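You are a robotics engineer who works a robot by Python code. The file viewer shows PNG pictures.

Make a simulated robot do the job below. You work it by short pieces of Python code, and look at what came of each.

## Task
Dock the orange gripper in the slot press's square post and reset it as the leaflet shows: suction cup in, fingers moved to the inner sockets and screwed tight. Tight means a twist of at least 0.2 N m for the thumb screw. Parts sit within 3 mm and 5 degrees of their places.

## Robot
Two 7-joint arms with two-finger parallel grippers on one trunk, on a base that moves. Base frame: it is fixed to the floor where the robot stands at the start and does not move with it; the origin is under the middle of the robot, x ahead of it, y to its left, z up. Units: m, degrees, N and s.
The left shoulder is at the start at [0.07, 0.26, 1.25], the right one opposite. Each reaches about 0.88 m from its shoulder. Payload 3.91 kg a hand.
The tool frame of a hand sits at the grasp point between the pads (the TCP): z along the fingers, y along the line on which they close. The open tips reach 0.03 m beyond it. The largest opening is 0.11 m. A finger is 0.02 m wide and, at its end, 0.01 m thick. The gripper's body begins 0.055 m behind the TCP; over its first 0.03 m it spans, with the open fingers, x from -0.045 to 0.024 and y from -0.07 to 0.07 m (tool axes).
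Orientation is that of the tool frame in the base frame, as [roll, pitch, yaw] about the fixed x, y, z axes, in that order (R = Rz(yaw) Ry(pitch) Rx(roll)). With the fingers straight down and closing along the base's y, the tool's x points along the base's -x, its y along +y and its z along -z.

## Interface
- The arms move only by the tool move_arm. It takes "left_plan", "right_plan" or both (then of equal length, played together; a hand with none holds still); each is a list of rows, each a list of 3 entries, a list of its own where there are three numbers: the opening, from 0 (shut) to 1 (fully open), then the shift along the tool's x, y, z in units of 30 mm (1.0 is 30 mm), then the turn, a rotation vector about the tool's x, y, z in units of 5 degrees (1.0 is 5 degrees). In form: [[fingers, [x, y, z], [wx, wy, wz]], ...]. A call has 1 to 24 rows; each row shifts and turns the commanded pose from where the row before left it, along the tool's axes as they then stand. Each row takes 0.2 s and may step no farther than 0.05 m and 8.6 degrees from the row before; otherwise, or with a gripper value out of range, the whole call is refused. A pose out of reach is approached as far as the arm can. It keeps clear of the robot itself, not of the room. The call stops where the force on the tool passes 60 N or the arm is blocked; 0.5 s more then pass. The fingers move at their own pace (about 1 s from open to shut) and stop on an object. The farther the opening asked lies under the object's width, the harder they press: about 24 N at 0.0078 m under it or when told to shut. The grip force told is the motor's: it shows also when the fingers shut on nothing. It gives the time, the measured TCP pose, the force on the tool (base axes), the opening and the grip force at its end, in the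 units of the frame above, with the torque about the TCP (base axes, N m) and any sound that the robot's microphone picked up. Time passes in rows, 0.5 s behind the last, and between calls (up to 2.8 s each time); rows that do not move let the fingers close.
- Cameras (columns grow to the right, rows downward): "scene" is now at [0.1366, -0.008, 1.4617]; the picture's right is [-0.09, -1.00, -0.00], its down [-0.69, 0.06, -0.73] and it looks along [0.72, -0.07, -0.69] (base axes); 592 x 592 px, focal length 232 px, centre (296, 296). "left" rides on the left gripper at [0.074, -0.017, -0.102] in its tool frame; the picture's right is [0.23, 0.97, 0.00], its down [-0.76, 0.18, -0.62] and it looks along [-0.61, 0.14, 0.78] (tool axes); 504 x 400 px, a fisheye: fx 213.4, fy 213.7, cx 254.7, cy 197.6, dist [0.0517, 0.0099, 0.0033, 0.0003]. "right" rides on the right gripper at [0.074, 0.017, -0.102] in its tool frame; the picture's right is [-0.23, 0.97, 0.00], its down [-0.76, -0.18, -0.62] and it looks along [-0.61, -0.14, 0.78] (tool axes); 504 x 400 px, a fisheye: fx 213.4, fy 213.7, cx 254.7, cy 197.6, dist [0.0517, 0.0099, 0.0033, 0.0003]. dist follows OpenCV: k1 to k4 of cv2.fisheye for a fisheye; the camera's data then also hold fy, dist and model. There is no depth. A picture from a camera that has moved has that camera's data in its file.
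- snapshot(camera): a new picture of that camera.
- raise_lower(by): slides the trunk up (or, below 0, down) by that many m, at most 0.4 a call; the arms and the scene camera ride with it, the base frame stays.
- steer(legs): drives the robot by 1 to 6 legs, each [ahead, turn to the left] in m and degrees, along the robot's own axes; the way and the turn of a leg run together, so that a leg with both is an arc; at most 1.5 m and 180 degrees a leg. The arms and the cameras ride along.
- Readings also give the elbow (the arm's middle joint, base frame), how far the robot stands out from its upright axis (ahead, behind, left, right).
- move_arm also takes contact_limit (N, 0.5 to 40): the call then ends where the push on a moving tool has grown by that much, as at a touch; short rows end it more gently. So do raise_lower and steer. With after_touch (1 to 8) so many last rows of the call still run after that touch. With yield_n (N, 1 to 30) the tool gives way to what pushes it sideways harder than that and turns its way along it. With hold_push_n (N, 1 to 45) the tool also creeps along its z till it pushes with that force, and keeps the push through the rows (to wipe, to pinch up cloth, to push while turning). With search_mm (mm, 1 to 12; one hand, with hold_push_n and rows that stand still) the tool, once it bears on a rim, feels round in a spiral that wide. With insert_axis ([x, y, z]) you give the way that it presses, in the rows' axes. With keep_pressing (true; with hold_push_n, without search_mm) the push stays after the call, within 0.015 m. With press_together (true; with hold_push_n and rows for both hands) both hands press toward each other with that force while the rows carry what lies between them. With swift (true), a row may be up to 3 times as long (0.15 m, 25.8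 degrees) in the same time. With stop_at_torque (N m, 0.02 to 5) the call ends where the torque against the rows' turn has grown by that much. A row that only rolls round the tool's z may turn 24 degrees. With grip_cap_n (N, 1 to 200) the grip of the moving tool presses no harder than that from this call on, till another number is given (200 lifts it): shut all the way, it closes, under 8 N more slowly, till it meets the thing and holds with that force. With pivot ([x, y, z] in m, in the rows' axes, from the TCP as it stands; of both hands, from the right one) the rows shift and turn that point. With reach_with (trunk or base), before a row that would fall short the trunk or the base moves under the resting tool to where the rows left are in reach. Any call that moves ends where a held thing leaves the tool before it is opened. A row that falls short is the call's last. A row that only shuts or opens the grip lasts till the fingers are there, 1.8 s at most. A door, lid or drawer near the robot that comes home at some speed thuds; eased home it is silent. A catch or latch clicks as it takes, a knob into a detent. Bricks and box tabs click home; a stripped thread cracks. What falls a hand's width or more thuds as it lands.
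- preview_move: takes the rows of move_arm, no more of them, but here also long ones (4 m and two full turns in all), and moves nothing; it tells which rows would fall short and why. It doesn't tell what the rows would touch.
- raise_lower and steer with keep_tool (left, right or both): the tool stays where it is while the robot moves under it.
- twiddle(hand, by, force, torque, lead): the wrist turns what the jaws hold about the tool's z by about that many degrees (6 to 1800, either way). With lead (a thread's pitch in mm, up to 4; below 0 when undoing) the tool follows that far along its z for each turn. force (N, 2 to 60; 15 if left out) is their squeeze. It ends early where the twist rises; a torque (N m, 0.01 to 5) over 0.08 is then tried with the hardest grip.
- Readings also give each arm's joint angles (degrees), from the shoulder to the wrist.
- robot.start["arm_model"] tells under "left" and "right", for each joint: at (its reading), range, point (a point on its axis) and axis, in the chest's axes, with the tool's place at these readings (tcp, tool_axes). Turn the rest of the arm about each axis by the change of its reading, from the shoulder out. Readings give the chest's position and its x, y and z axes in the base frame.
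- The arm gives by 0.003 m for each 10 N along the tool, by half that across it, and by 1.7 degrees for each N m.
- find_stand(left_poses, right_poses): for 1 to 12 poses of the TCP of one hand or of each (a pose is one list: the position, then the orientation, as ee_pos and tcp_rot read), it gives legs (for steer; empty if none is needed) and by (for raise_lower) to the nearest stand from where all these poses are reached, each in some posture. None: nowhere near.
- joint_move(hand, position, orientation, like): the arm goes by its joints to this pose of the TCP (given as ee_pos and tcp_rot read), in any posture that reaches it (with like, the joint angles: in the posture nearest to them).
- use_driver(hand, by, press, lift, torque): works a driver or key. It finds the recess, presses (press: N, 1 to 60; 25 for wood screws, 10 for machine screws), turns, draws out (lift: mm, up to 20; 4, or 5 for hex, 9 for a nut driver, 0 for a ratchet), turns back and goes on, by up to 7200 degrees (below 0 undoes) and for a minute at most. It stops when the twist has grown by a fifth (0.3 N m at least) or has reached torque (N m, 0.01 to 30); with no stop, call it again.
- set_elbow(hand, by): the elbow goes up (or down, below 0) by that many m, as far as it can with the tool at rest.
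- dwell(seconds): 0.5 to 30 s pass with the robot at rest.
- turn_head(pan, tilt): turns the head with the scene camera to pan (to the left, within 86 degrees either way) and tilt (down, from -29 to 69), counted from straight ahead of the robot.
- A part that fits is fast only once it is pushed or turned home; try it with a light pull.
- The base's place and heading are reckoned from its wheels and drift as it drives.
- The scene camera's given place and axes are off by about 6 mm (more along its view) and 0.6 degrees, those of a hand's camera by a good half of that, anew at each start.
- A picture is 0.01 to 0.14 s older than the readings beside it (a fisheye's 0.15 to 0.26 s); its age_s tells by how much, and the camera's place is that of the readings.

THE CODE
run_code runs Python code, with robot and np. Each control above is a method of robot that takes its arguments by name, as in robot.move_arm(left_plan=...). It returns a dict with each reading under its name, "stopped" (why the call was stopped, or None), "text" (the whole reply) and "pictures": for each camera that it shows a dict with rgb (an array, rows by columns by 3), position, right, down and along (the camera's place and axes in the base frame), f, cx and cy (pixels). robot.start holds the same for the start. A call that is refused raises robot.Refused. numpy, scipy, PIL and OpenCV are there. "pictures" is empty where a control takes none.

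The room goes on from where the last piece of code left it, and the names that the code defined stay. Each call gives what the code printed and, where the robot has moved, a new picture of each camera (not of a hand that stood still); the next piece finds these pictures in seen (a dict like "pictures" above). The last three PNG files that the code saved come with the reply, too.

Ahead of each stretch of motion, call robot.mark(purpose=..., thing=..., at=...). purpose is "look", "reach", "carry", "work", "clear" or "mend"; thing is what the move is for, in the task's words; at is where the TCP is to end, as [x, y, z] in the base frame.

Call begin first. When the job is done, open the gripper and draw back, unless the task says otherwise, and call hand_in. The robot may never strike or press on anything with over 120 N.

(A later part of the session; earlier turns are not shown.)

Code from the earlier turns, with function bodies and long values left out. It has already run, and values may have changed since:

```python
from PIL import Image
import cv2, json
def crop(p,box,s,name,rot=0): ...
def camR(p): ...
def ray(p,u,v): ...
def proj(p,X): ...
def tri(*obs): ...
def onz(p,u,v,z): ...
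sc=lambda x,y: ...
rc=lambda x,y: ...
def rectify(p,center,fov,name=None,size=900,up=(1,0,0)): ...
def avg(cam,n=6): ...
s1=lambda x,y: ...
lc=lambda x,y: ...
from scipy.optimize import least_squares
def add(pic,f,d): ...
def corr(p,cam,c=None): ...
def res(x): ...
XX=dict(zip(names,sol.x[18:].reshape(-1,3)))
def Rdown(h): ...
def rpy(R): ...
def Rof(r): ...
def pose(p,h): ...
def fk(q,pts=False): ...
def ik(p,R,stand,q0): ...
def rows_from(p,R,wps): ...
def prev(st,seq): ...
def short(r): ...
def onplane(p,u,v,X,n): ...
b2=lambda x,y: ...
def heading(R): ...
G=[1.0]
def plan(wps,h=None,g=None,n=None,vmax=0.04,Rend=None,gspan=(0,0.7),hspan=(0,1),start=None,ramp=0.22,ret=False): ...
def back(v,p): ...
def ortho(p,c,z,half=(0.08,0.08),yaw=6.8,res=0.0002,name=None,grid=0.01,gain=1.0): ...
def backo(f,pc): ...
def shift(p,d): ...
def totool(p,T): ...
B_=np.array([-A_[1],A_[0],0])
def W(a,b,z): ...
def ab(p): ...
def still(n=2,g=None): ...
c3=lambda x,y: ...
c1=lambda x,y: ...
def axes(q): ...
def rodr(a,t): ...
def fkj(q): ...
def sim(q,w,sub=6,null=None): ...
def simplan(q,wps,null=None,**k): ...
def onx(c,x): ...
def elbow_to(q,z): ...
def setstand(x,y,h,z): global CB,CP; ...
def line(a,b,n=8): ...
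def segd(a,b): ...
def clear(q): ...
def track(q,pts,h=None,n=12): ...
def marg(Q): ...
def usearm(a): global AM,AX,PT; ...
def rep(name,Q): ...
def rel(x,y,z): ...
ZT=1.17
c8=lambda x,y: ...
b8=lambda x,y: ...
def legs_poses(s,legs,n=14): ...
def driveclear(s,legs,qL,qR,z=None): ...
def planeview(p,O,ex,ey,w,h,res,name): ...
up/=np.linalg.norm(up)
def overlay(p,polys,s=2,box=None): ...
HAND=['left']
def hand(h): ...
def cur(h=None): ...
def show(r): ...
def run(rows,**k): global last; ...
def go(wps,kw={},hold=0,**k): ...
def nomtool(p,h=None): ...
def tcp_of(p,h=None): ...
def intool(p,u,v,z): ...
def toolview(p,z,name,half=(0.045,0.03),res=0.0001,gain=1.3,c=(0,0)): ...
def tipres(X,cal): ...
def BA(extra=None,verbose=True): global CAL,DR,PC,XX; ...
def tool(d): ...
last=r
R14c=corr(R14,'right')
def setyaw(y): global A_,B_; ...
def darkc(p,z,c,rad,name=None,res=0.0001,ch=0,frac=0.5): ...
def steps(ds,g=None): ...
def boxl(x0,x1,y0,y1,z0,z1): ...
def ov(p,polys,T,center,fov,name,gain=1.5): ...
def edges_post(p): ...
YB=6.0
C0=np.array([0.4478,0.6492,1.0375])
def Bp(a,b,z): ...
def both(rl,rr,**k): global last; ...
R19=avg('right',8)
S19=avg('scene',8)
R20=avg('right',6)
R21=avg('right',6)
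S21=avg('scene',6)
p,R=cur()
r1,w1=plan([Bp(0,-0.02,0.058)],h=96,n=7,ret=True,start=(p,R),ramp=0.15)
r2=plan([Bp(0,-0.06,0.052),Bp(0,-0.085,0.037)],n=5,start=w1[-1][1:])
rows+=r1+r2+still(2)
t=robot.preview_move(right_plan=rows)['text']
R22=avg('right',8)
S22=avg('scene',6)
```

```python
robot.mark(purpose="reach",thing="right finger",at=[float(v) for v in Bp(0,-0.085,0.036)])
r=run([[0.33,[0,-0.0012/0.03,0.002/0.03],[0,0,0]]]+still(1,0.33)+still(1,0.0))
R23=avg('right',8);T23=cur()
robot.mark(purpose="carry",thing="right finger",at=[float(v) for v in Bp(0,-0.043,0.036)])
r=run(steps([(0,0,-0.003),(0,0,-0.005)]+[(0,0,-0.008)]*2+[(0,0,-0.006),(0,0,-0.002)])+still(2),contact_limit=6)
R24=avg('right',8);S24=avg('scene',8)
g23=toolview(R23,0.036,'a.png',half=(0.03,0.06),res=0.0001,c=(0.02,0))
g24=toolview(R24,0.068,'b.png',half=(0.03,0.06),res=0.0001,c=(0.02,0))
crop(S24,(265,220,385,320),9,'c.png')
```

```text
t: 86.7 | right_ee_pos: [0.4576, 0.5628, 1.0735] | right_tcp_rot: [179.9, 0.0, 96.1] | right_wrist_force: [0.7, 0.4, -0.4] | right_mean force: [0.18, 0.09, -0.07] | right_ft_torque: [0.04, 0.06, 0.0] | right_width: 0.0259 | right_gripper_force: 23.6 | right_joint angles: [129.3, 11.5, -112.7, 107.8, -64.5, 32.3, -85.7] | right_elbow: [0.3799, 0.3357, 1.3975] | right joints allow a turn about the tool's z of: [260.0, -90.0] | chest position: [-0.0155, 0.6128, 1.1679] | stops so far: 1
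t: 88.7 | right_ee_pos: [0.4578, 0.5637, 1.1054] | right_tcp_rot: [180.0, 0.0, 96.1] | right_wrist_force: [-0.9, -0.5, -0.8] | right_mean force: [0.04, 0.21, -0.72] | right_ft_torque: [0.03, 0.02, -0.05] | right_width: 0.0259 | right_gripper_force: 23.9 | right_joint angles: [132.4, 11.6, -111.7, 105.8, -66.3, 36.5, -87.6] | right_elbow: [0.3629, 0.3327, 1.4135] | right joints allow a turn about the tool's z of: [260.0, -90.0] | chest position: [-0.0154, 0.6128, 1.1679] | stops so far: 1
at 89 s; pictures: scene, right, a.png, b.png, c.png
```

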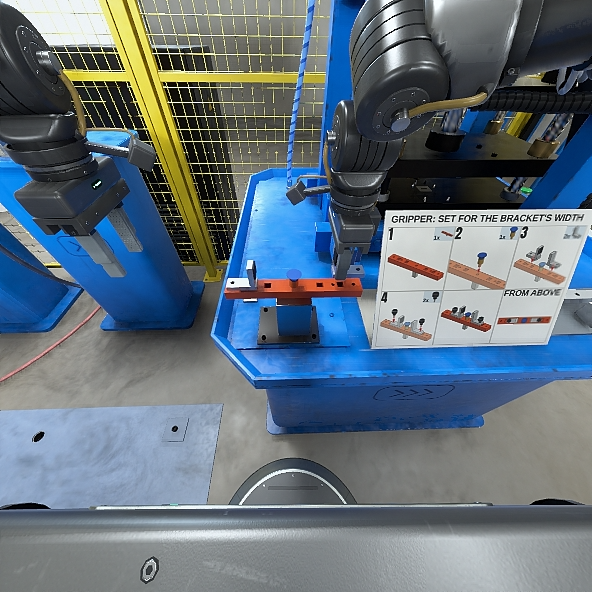

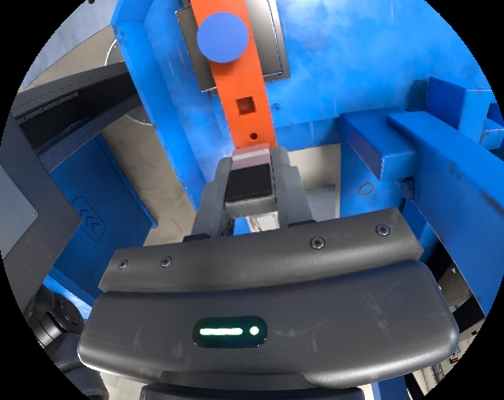

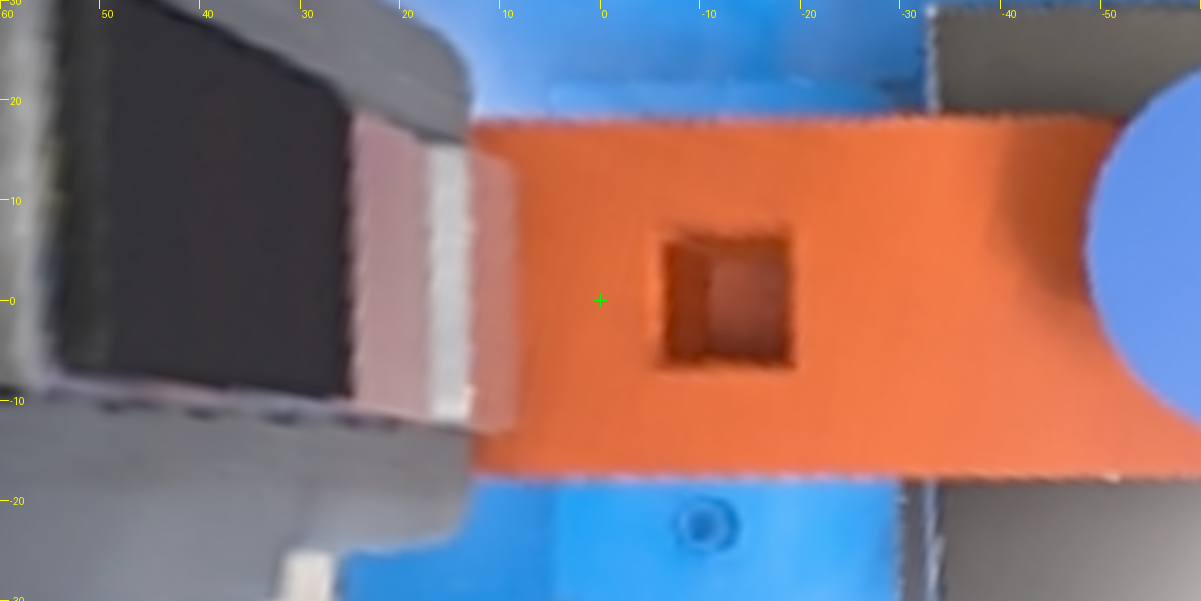

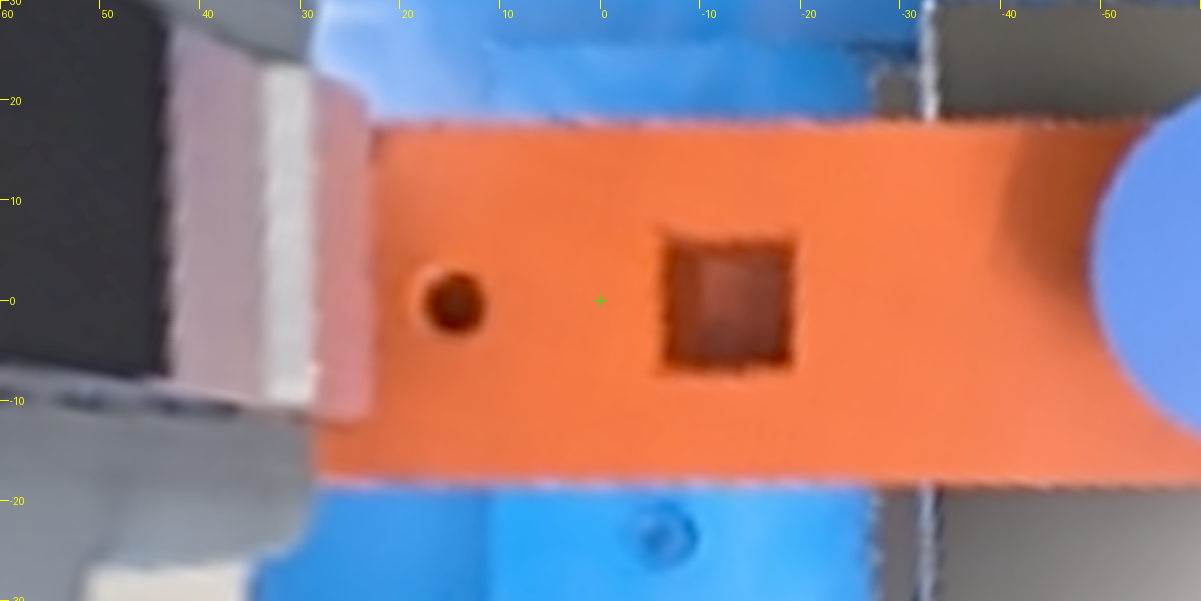

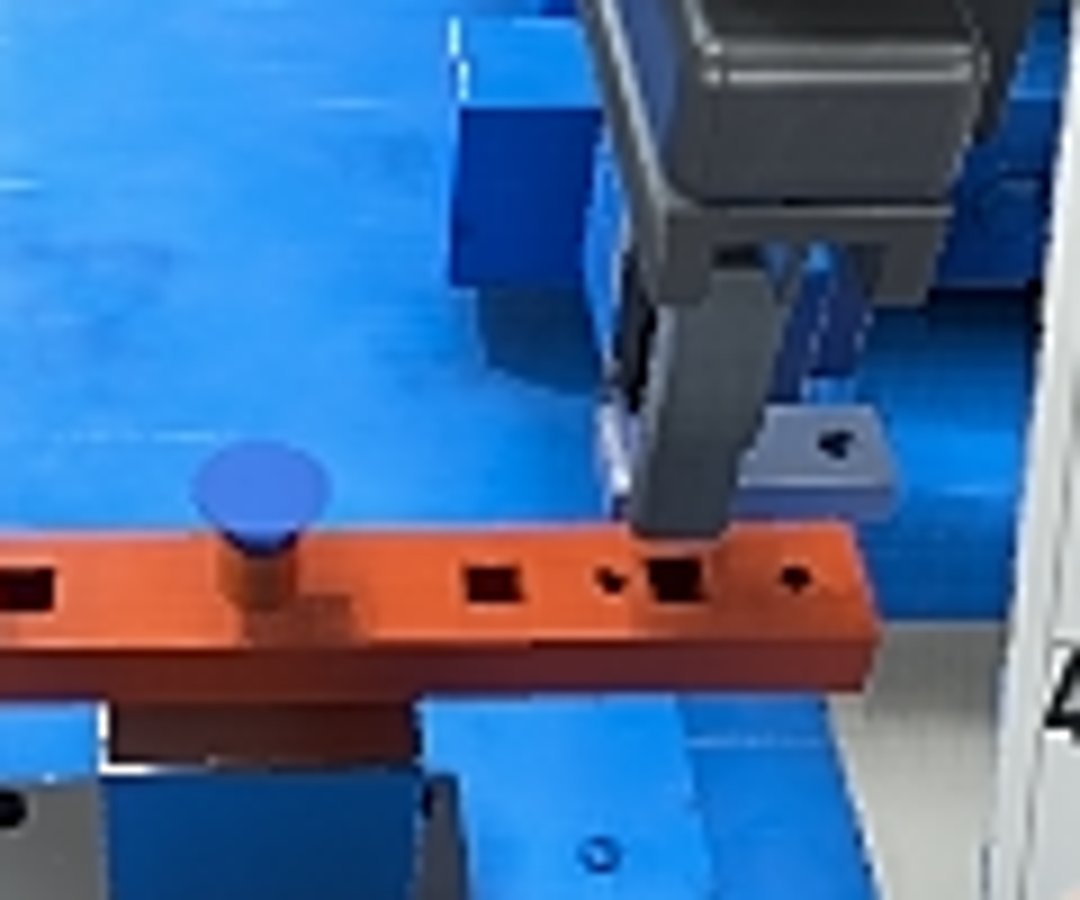

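```python
for p,z in((R19,0.083),(R20,0.053),(R21,0.047)):
    s=darkc(p,z,(0.038,0.0355),0.012,ch=0,frac=0.6)[0]
    for t_ in(0.008,0.010):
        f=darkc(p,z-t_,(0.088,0.0835),0.009,ch=1)[0];print(s,f,t_,np.linalg.norm((f-s)[:2]).round(4))
s=darkc(R24,0.068,(0.0328,0.0004),0.012,frac=0.6);h=darkc(R24,0.068,(0.0055,0.0003),0.006);print(s,h,darkc(R23,0.036,(0.0328,0.0),0.012,frac=0.6))
def sprof(p):
    im,f=ortho(corr(p,'scene'),C0,C0[2],half=(0.012,0.14),res=0.0002,yaw=YB)
    mk=(im[...,0]<110).astype(np.uint8);k,lab,st,ce=cv2.connectedComponentsWithStats(mk)
    return sorted([(round(140-c[0]*0.2,1),round(12-c[1]*0.2,1),int(a)) for c,a in zip(ce[1:],st[1:,4]) if a>200])
print(sprof(S24));print(sprof(S22));print(sprof(S19))
planeview(R14c,XX['leafBR']+0.42*B_+0.31*up,-B_,-up,0.43,0.32,0.0004,'a.png')
```

```text
[0.03998 0.03558 0.083  ] [0.08777 0.08235 0.075  ] 0.008 0.0669
[0.03998 0.03558 0.083  ] [0.08761 0.08162 0.073  ] 0.01 0.0662
[0.03997 0.0368  0.053  ] [0.08888 0.08474 0.045  ] 0.008 0.0685
[0.03997 0.0368  0.053  ] [0.08866 0.08383 0.043  ] 0.01 0.0677
[0.03987 0.03679 0.047  ] [0.08806 0.0841  0.039  ] 0.008 0.0675
[0.03987 0.03679 0.047  ] [0.08785 0.08317 0.037  ] 0.01 0.0667
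(array([0.03272, 0.00055, 0.068  ]), array([0.0137, 0.0141])) (array([0.00547, 0.00056, 0.068  ]), array([0.0061, 0.0063])) (array([0.03269, 0.00012, 0.036  ]), array([0.014 , 0.0144]))
[(np.float64(-139.6), np.float64(-1.4), 587), (np.float64(-122.7), np.float64(-0.1), 1034), (np.float64(-96.0), np.float64(0.2), 4668), (np.float64(-80.8), np.float64(-0.2), 665), (np.float64(-53.7), np.float64(-0.6), 3009), (np.float64(-3.6), np.float64(0.9), 5304), (np.float64(52.1), np.float64(-0.2), 4234), (np.float64(92.1), np.float64(-3.8), 15690), (np.float64(124.3), np.float64(9.1), 940), (np.float64(138.6), np.float64(-0.7), 1683)]
[(np.float64(-109.0), np.float64(-0.4), 33982), (np.float64(-53.1), np.float64(-0.3), 3345), (np.float64(-4.4), np.float64(-0.4), 6442), (np.float64(52.4), np.float64(-0.2), 3961), (np.float64(92.3), np.float64(-3.7), 12978), (np.float64(124.4), np.float64(9.3), 855), (np.float64(138.6), np.float64(-0.3), 1587)]
[(np.float64(-139.4), np.float64(1.4), 767), (np.float64(-126.8), np.float64(9.2), 835), (np.float64(-97.3), np.float64(-3.7), 14818), (np.float64(-53.0), np.float64(-0.8), 3010), (np.float64(-1.2), np.float64(-0.5), 1148), (np.float64(52.7), np.float64(-0.8), 4128), (np.float64(65.4), np.float64(-6.4), 1234), (np.float64(92.6), np.float64(-4.0), 15789), (np.float64(124.6), np.float64(9.1), 972), (np.float64(138.6), np.float64(-0.4), 1669)]
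at 89 s; pictures: a.png
```

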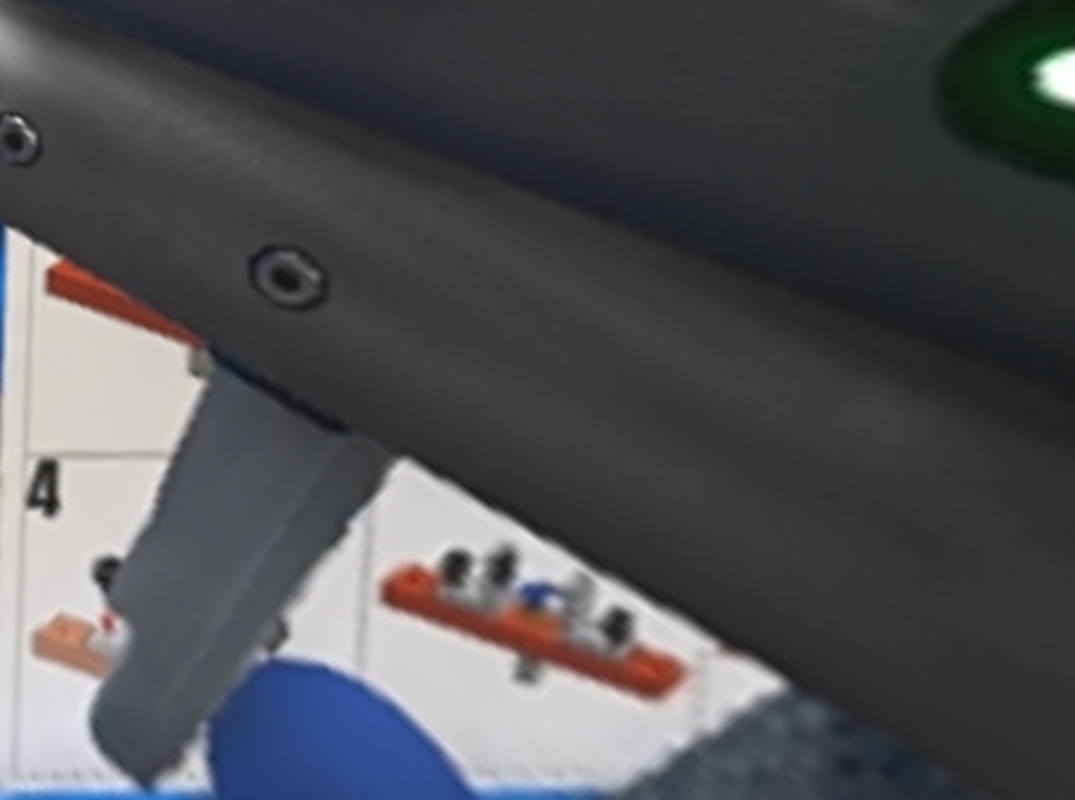

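```python
def bluec(p,z,c,rad=0.022,res=0.0001):
    q=corr(nomtool(p),HAND[0]);n=int(rad/res);g=np.arange(-n,n+1)*res;xx,yy=np.meshgrid(c[0]+g,c[1]+g)
    m=proj(q,np.stack([xx,yy,xx*0+z],-1)).astype(np.float32)
    im=cv2.GaussianBlur(cv2.remap(p['rgb'].astype(np.float32),m[...,0],m[...,1],cv2.INTER_CUBIC),(0,0),3)
    cc=np.array([n,n],float);r0=0.0148/res
    for w_ in(40,20,12):
        pts=[]
        for a in np.radians(np.arange(0,360,5)):
            rr=np.arange(r0-w_,r0+w_);u=(cc[0]+rr*np.cos(a)).astype(np.float32);v=(cc[1]+rr*np.sin(a)).astype(np.float32)
            pr=cv2.remap(im,u[None],v[None],cv2.INTER_LINEAR)[0];i=np.argmax(np.linalg.norm(np.gradient(pr,axis=0),axis=1));pts.append((u[i],v[i]))
        pts=np.array(pts);s=least_squares(lambda x:np.linalg.norm(pts-x[:2],axis=1)-x[2],np.r_[cc,r0],loss='cauchy',f_scale=2).x;cc,r0=s[:2],s[2]
    return np.r_[np.array(c)+(cc-n)*res,2*r0*res].round(5)
cup23=bluec(R23,0.036-0.031,(0.085,0));print(cup23,bluec(R24,0.068-0.031,(0.085,0)))
robot.mark(purpose="carry",thing="right finger",at=[float(v) for v in Bp(0,-0.043,0.036)])
r=run(steps([(0.008,0,0),(0.014,0.0002,0.002),(0.0128,0.0002,0.006),(0.007,0,0.006)])+still(2))
R25=avg('right',8);cup25=bluec(R25,0.054-0.031,(0.043,0));print(cup25,cup23-cup25)
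g25=toolview(R25,0.054,'a.png',half=(0.03,0.06),res=0.0001,c=(0.02,0))
```

```text
[0.08473 0.      0.02995] [0.08512 0.0006  0.03025]
t: 90.0 | right_ee_pos: [0.4519, 0.6046, 1.0909] | right_tcp_rot: [179.9, 0.0, 96.1] | right_wrist_force: [0.5, -0.5, -1.1] | right_mean force: [0.09, 0.59, -1.12] | right_ft_torque: [0.02, 0.02, 0.0] | right_width: 0.0259 | right_gripper_force: 24.2 | right_joint angles: [130.1, 5.9, -110.2, 102.5, -65.6, 35.5, -84.4] | right_elbow: [0.3737, 0.373, 1.4043] | right joints allow a turn about the tool's z of: [260.0, -90.0] | chest position: [-0.0155, 0.6128, 1.1679] | stops so far: 1
[0.04283 0.00051 0.03028] [ 0.0419  -0.00051 -0.00033]
at 90 s; pictures: scene, right, a.png
```

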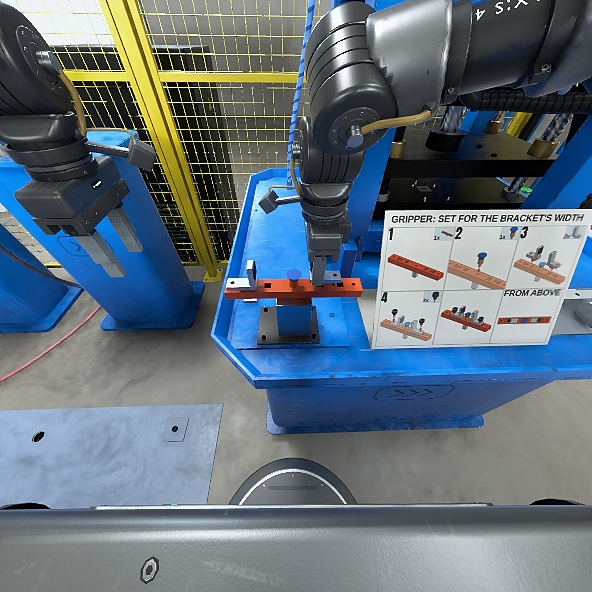

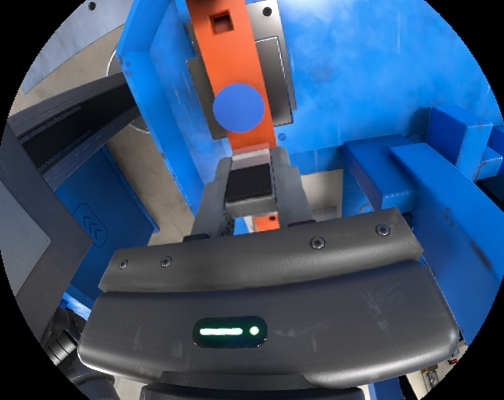

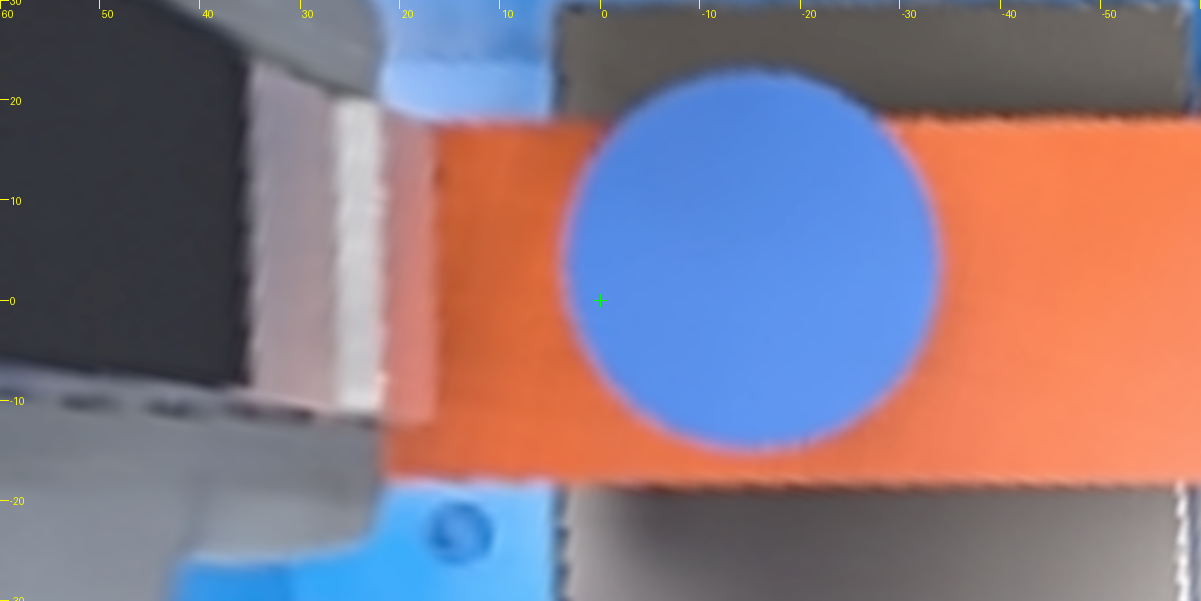

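```python
r=run(steps([(0,0.0003,0.003)]+[(0,0,0.003)]*7)+still(2),contact_limit=14)
R26=avg('right',8);S26=avg('scene',6);cup26=bluec(R26,0.036-0.031,(0.043,0));print(cup26,cup23-cup26)
g26=toolview(R26,0.036,'a.png',half=(0.03,0.06),res=0.0001,c=(0.02,0));crop(S26,(265,220,385,320),9,'c.png')
```

```text
t: 92.3 | right_ee_pos: [0.4533, 0.6041, 1.0734] | right_tcp_rot: [179.9, 0.0, 96.1] | right_wrist_force: [0.0, -0.2, 0.1] | right_ft_torque: [0.04, 0.0, -0.01] | right_width: 0.0259 | right_gripper_force: 24.2 | right_joint angles: [128.1, 5.8, -110.6, 103.2, -65.1, 33.2, -83.7] | right_elbow: [0.3804, 0.3732, 1.3954] | right joints allow a turn about the tool's z of: [260.0, -90.0] | chest position: [-0.0157, 0.6128, 1.1677] | stops so far: 1 | stopped in row 9 (right hand): the force on the tool changed by as much as was asked; the commanded pose now lies on the row's line, as far along as the tool got
[ 0.04289 -0.00039  0.02999] [ 4.184e-02  3.900e-04 -4.000e-05]
at 92 s; pictures: scene, right, a.png, c.png
```

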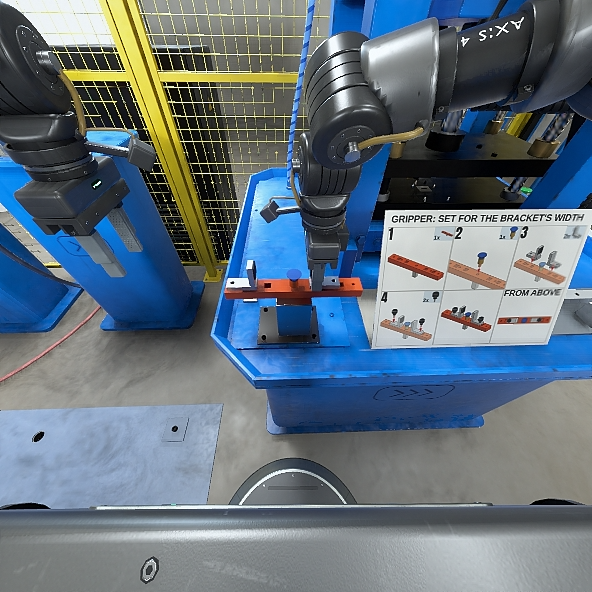

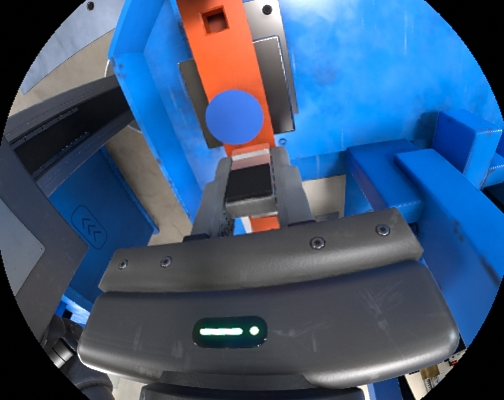

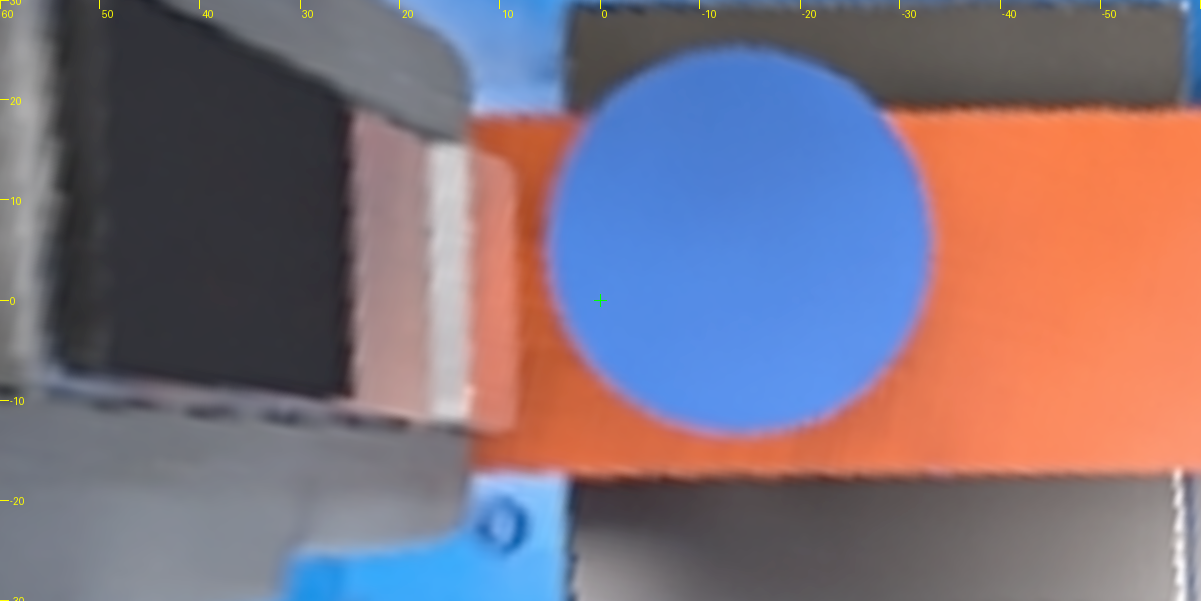

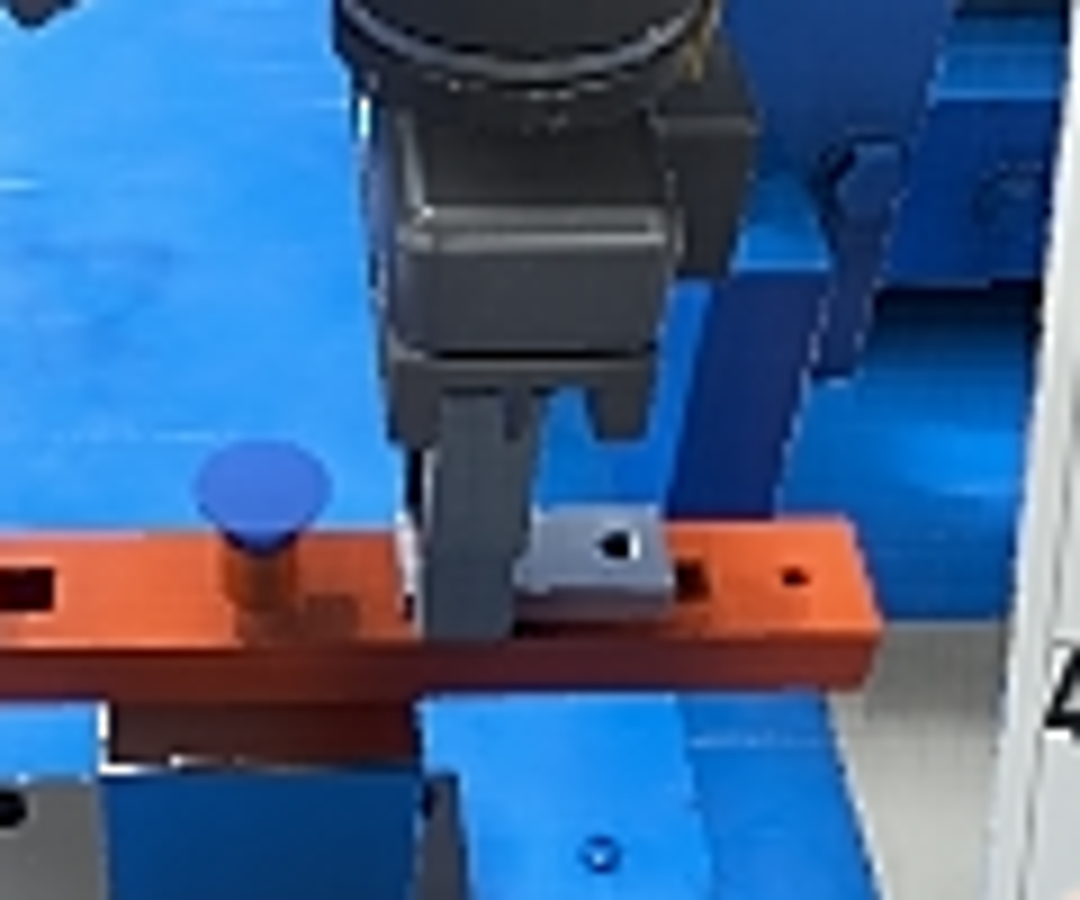

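```python
setstand(-0.016,0.612,4.6,ZT);cpR=rel(0.31,-0.16,ZT+0.03);cpL=rel(0.31,0.10,ZT+0.01)
hand('right');p,R=cur();rr=still(2,0.42);G[0]=0.42
rr+=plan([p+[0,0,0.04],p+[-0.012,-0.005,0.08],cpR],n=11,h=135,hspan=(0.35,1))
hand('left');rl=still(8)+plan([Bp(0,0.13,0.10),Bp(0,0.085,0.037)],h=-84,n=11)+still(2)
robot.mark(purpose="reach",thing="left finger",at=[float(v) for v in Bp(0,0.085,0.037)])
r=both(rl,rr)
L27=avg('left',8);S27=avg('scene',6)
g27=toolview(L27,0.037,'a.png',half=(0.03,0.06),res=0.0001,c=(0.02,0))
print(darkc(L27,0.037,(0.0328,0),0.012,frac=0.6),bluec(L27,0.006,(0.085,0)))
crop(S27,(215,220,375,320),7,'b.png')
```

```text
t: 97.5 | left_ee_pos: [0.4406, 0.7355, 1.0736] | left_tcp_rot: [179.9, 0.1, -83.7] | left_wrist_force: [-0.1, 0.6, -0.9] | left_mean force: [-0.13, 0.14, 0.05] | left_ft_torque: [-0.01, 0.01, 0.04] | left_width: 0.0497 | left_gripper_force: 0.2 | left_joint angles: [130.7, 11.2, -114.2, 108.9, -62.3, 32.8, -81.1] | left_elbow: [0.3229, 0.9452, 1.4045] | right_ee_pos: [0.3058, 0.4773, 1.1988] | right_tcp_rot: [179.9, 0.3, 134.8] | right_wrist_force: [-0.3, 0.3, -0.4] | right_mean force: [0.09, -0.05, 0.04] | right_ft_torque: [0.02, 0.01, 0.0] | right_width: 0.0459 | right_gripper_force: 0.0 | right_joint angles: [150.5, 28.7, -96.8, 132.2, -65.7, 53.6, -107.8] | right_elbow: [0.2631, 0.2151, 1.467] | left joints allow a turn about the tool's z of: [90.0, -250.0] | right joints allow a turn about the tool's z of: [280.0, -60.0] | robot x, y, heading: [-0.0117, 0.6088, 4.6] | stands out: [0.521, 0.284, 0.375, 0.48] | chest position: [-0.0155, 0.6126, 1.1677] | stops so far: 1
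(array([ 0.0338 , -0.00023,  0.037  ]), array([0.0131, 0.0135])) [ 0.08612 -0.00028  0.02983]
at 98 s; pictures: scene, right, left, a.png, b.png
```

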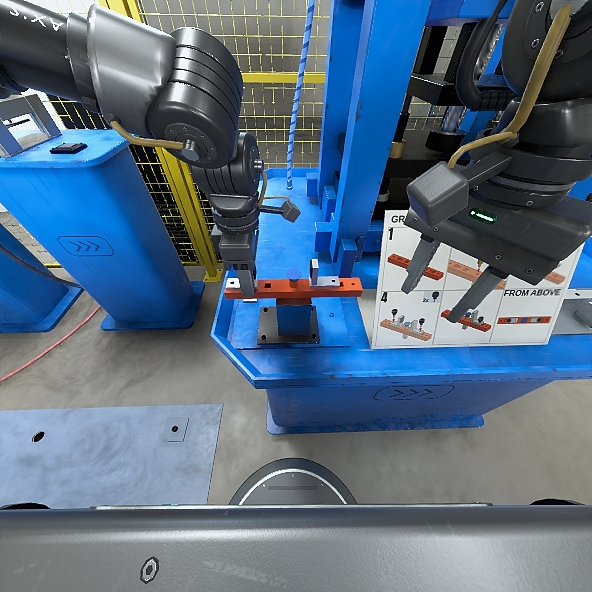

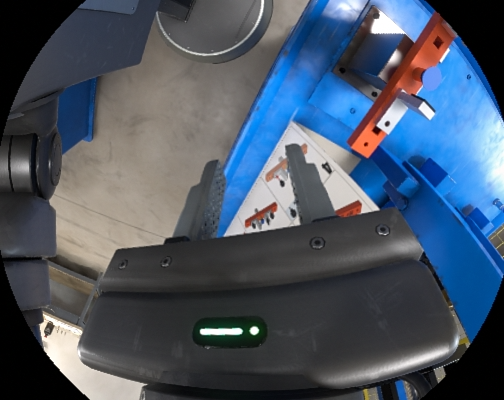

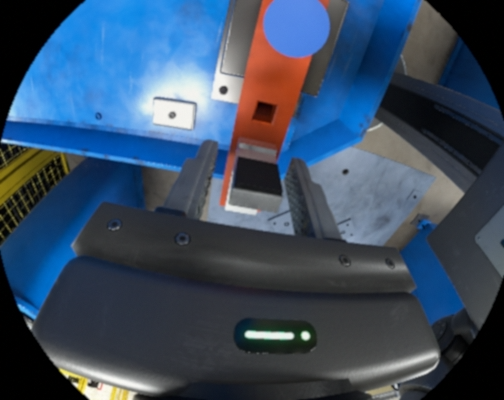

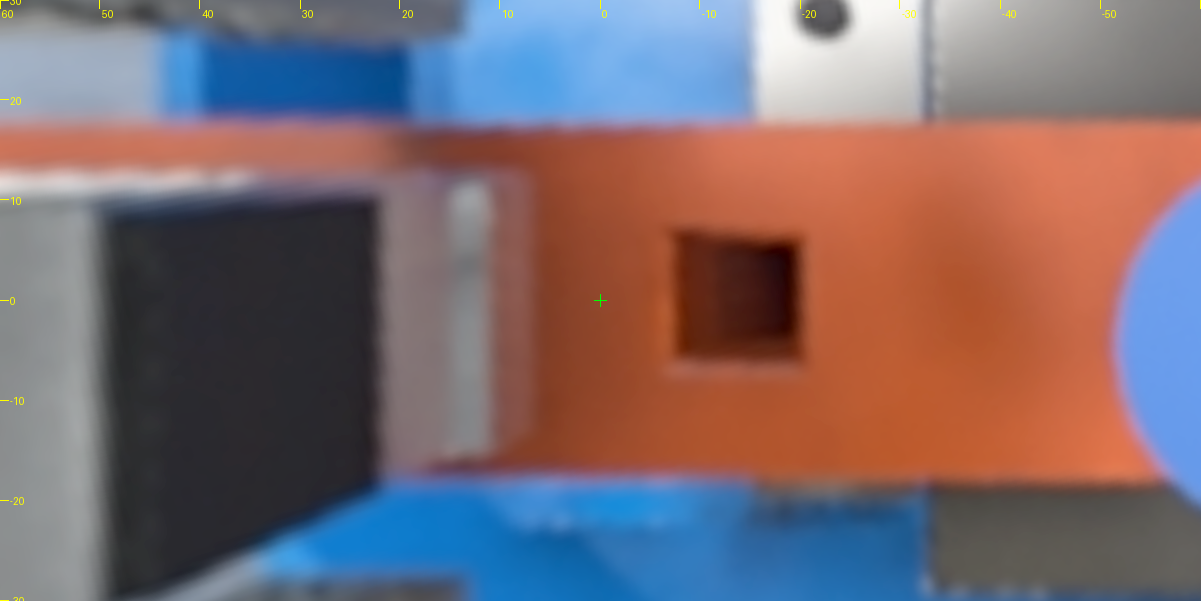

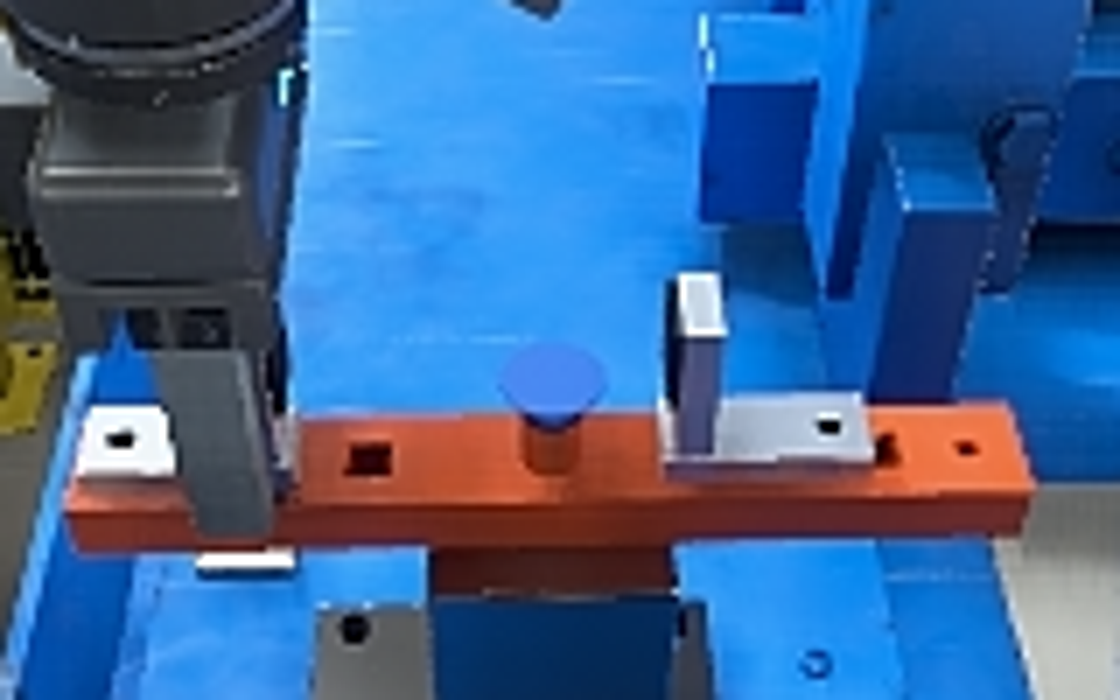

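```python
r=run([[0.33,[0.001/0.03,-0.0001/0.03,0.0015/0.03],[0,0,0]]]+still(1,0.33)+still(1,0.0))
L28=avg('left',8);sk28=darkc(L28,0.036,(0.0328,0),0.012,frac=0.6);cup28=bluec(L28,0.005,(0.085,0));print(sk28,cup28)
robot.mark(purpose="carry",thing="left finger",at=[float(v) for v in Bp(0,0.043,0.036)])
r=run(steps([(0,0,-0.003),(0,0,-0.005),(0,0,-0.006),(0,0,-0.006),(0.003,0,-0.003),(0.011,0,0),(0.014,0,0.001),(0.0098,0,0.002),(0.004,0,0.002)])+still(2))
L29=avg('left',8);cup29=bluec(L29,0.023,(0.043,0));print(cup29,cup28-cup29,darkc(L29,0.054,(0.095,0),0.012,frac=0.6))
g28=toolview(L28,0.036,'a.png',half=(0.03,0.06),res=0.0001,c=(0.02,0));g29=toolview(L29,0.054,'b.png',half=(0.03,0.06),res=0.0001,c=(0.02,0))
```

```text
t: 98.6 | left_ee_pos: [0.4396, 0.734, 1.0736] | left_tcp_rot: [-180.0, 0.0, -84.0] | left_wrist_force: [-0.6, -0.2, 0.4] | left_mean force: [-0.06, -0.05, 0.19] | left_ft_torque: [-0.03, 0.0, 0.0] | left_width: 0.0255 | left_gripper_force: 24.1 | left_joint angles: [130.5, 11.0, -114.2, 108.7, -62.2, 32.7, -81.4] | left_elbow: [0.3235, 0.9425, 1.4028] | left joints allow a turn about the tool's z of: [90.0, -250.0] | chest position: [-0.0155, 0.6126, 1.1677] | stops so far: 1
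(array([ 0.0326, -0.0002,  0.036 ]), array([0.0133, 0.0135])) [0.08564 0.00013 0.03023]
t: 101.1 | left_ee_pos: [0.4445, 0.6932, 1.0914] | left_tcp_rot: [-180.0, -0.1, -84.0] | left_wrist_force: [0.8, -0.4, -0.6] | left_mean force: [0.12, -0.17, -1.09] | left_ft_torque: [0.01, -0.04, 0.02] | left_width: 0.0255 | left_gripper_force: 23.7 | left_joint angles: [131.4, 5.4, -112.0, 102.6, -63.4, 36.4, -80.8] | left_elbow: [0.3248, 0.9081, 1.4102] | left joints allow a turn about the tool's z of: [100.0, -250.0] | chest position: [-0.0155, 0.6127, 1.1677] | stops so far: 1
[0.04461 0.00065 0.03005] [ 0.04103 -0.00052  0.00018] (array([ 0.09763, -0.00233,  0.054  ]), array([0.0181, 0.0233]))
at 101 s; pictures: scene, left, a.png, b.png
```

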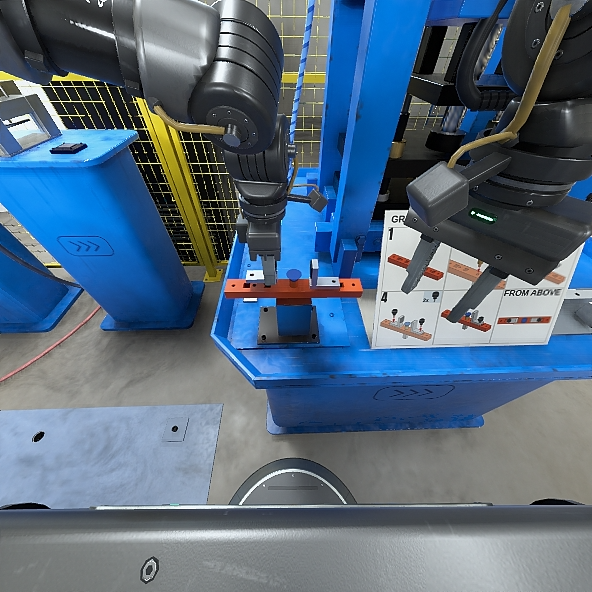

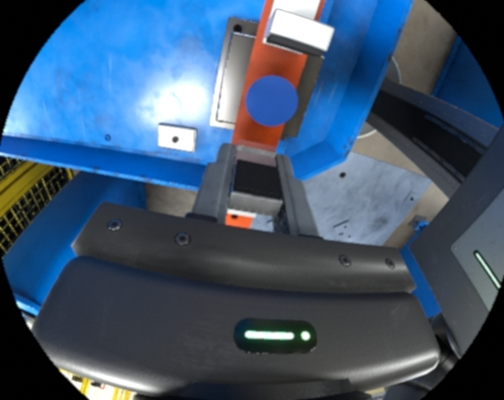

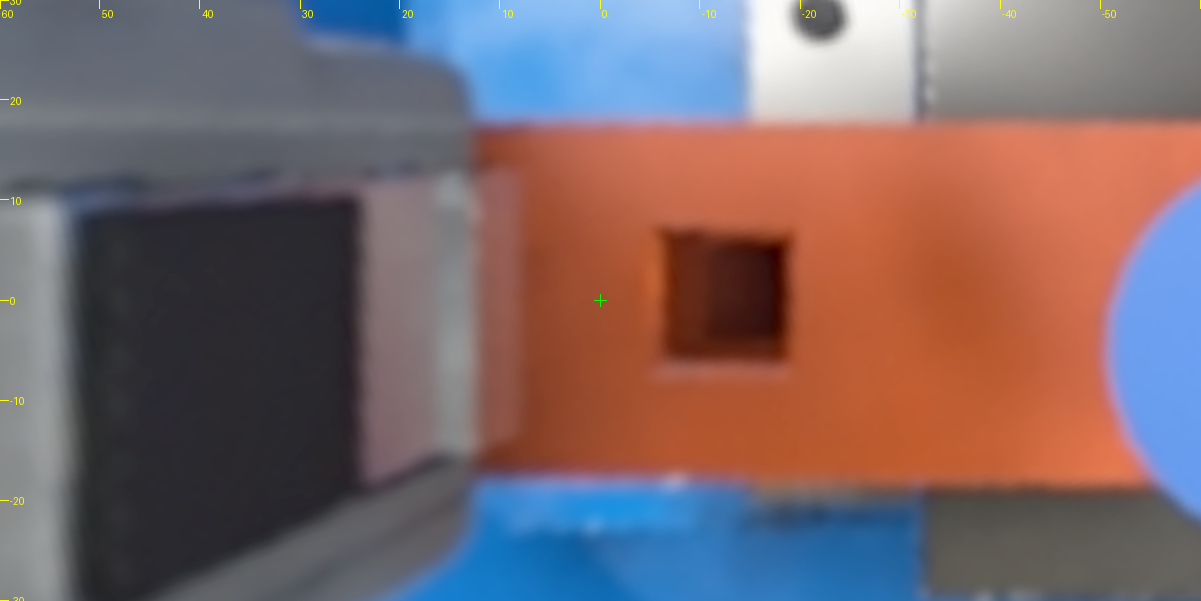

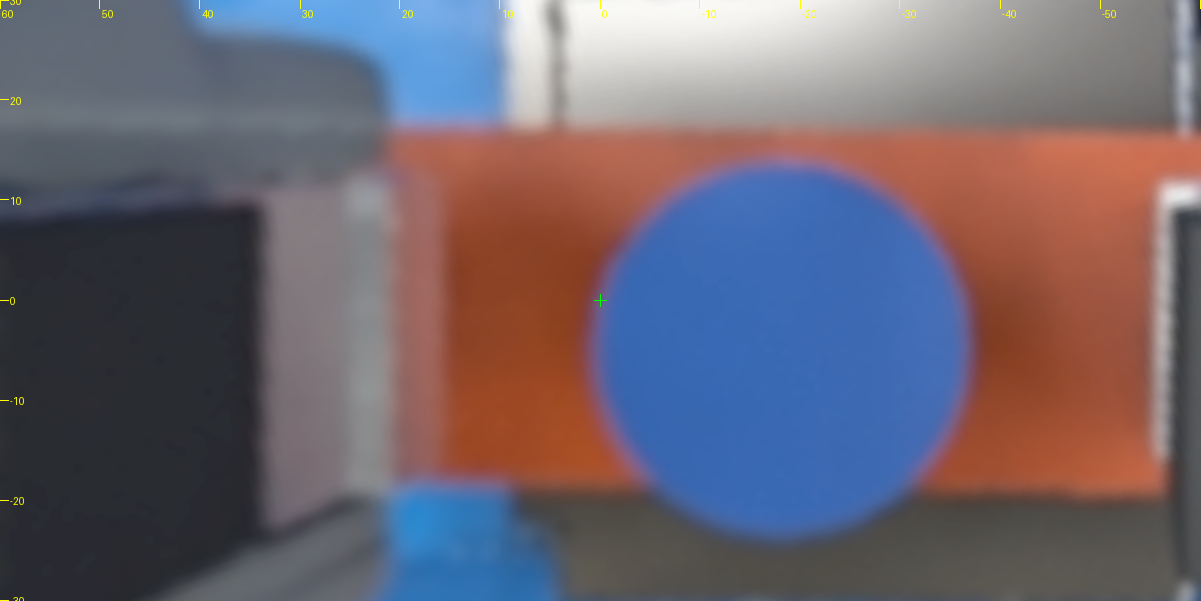

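```python
r=run(steps([(0.0007,0.0004,0.002)]+[(0,0,0.003)]*7+[(0,0,0.001)])+still(2),contact_limit=12)
L30=avg('left',8);S30=avg('scene',6);cup30=bluec(L30,0.005,(0.043,0));print(cup30,cup28-cup30)
g30=toolview(L30,0.036,'a.png',half=(0.03,0.06),res=0.0001,c=(0.02,0));crop(S30,(215,220,375,320),7,'b.png')
```

```text
t: 103.5 | left_ee_pos: [0.4451, 0.6928, 1.0729] | left_tcp_rot: [-180.0, 0.0, -84.0] | left_wrist_force: [-0.5, 0.1, 0.6] | left_ft_torque: [0.01, -0.01, -0.01] | left_width: 0.0255 | left_gripper_force: 23.8 | left_joint angles: [129.3, 5.2, -112.3, 103.6, -62.7, 33.8, -79.8] | left_elbow: [0.3336, 0.9052, 1.4008] | left joints allow a turn about the tool's z of: [100.0, -250.0] | chest position: [-0.0158, 0.6126, 1.1676] | stops so far: 1 | stopped in row 10 (left hand): the force on the tool changed by as much as was asked; the commanded pose now lies on the row's line, as far along as the tool got
[0.04337 0.00084 0.0304 ] [ 0.04227 -0.00071 -0.00017]
at 104 s; pictures: scene, left, a.png, b.png
```

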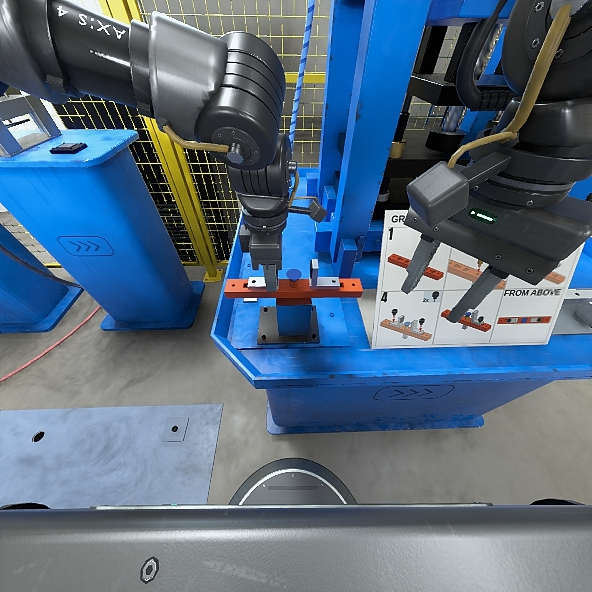

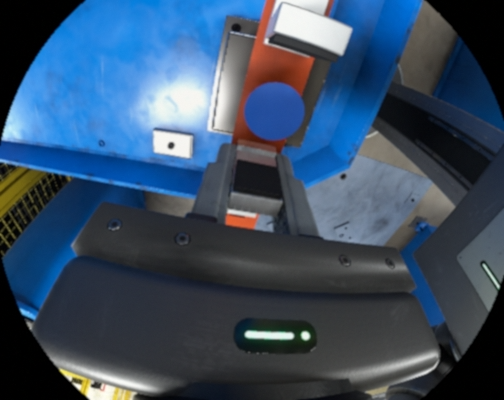

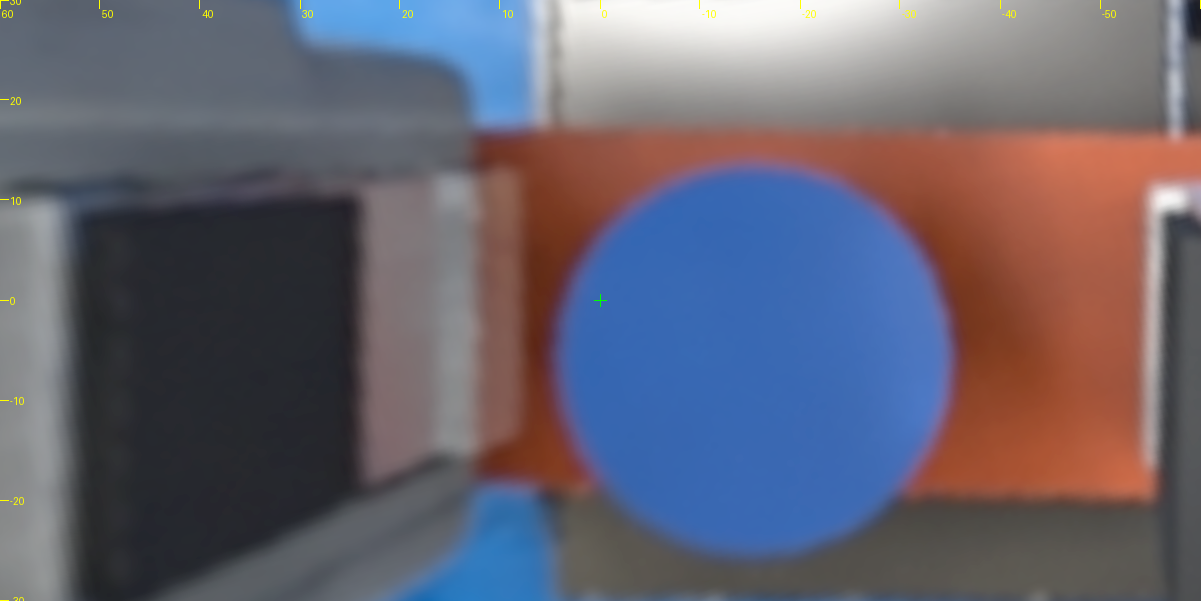

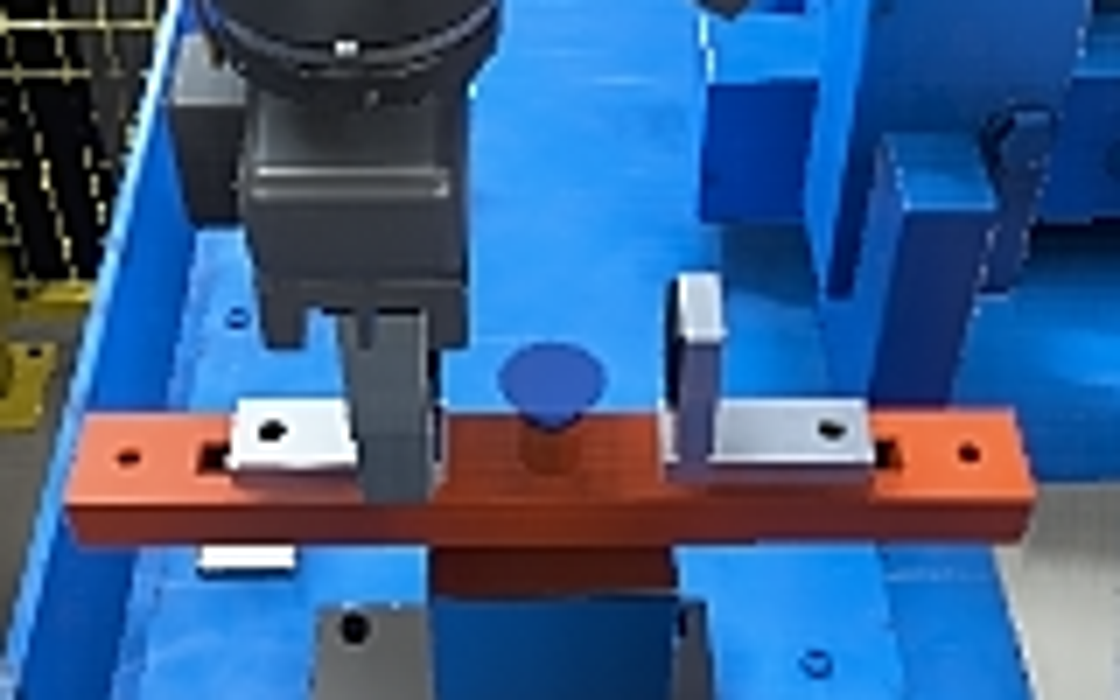

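```python
print('body lip',intool(L30,103,203,-0.055),intool(L30,398,247,-0.055))
a=rectify(PC['L8'],[0.66,0.02,0.97],50,size=600);b=rectify(PC['S8'],[0.66,0.02,0.97],22,size=600,up=(0,0,1));c=rectify(PC['R10'],[0.66,0.02,0.97],75,size=600);d=rectify(PC['L2'],[0.66,0.02,0.97],28,size=600)
Image.fromarray(np.vstack([np.hstack([a['rgb'],b['rgb']]),np.hstack([c['rgb'],d['rgb']])])).save('a.png')
S22c=corr(S22,'scene');T22=tcp_of(R22,'right')
_=ov(S22c,[(boxl(-0.045,0.024,-0.055,0.055,-0.085,-0.055),(0,255,0))],T22,T22[0]+[0,0,0.09],40,'b.png')
S19c=corr(S19,'scene');T19=tcp_of(R19,'right')
_=ov(S19c,[(boxl(-0.045,0.024,-0.055,0.055,-0.085,-0.055),(0,255,0))],T19,T19[0]+[0,0,0.09],45,'c.png')
```

```text
body lip [ 0.02237162 -0.05420585 -0.055     ] [ 0.02353768  0.05482022 -0.055     ]
at 104 s; pictures: a.png, b.png, c.png
```

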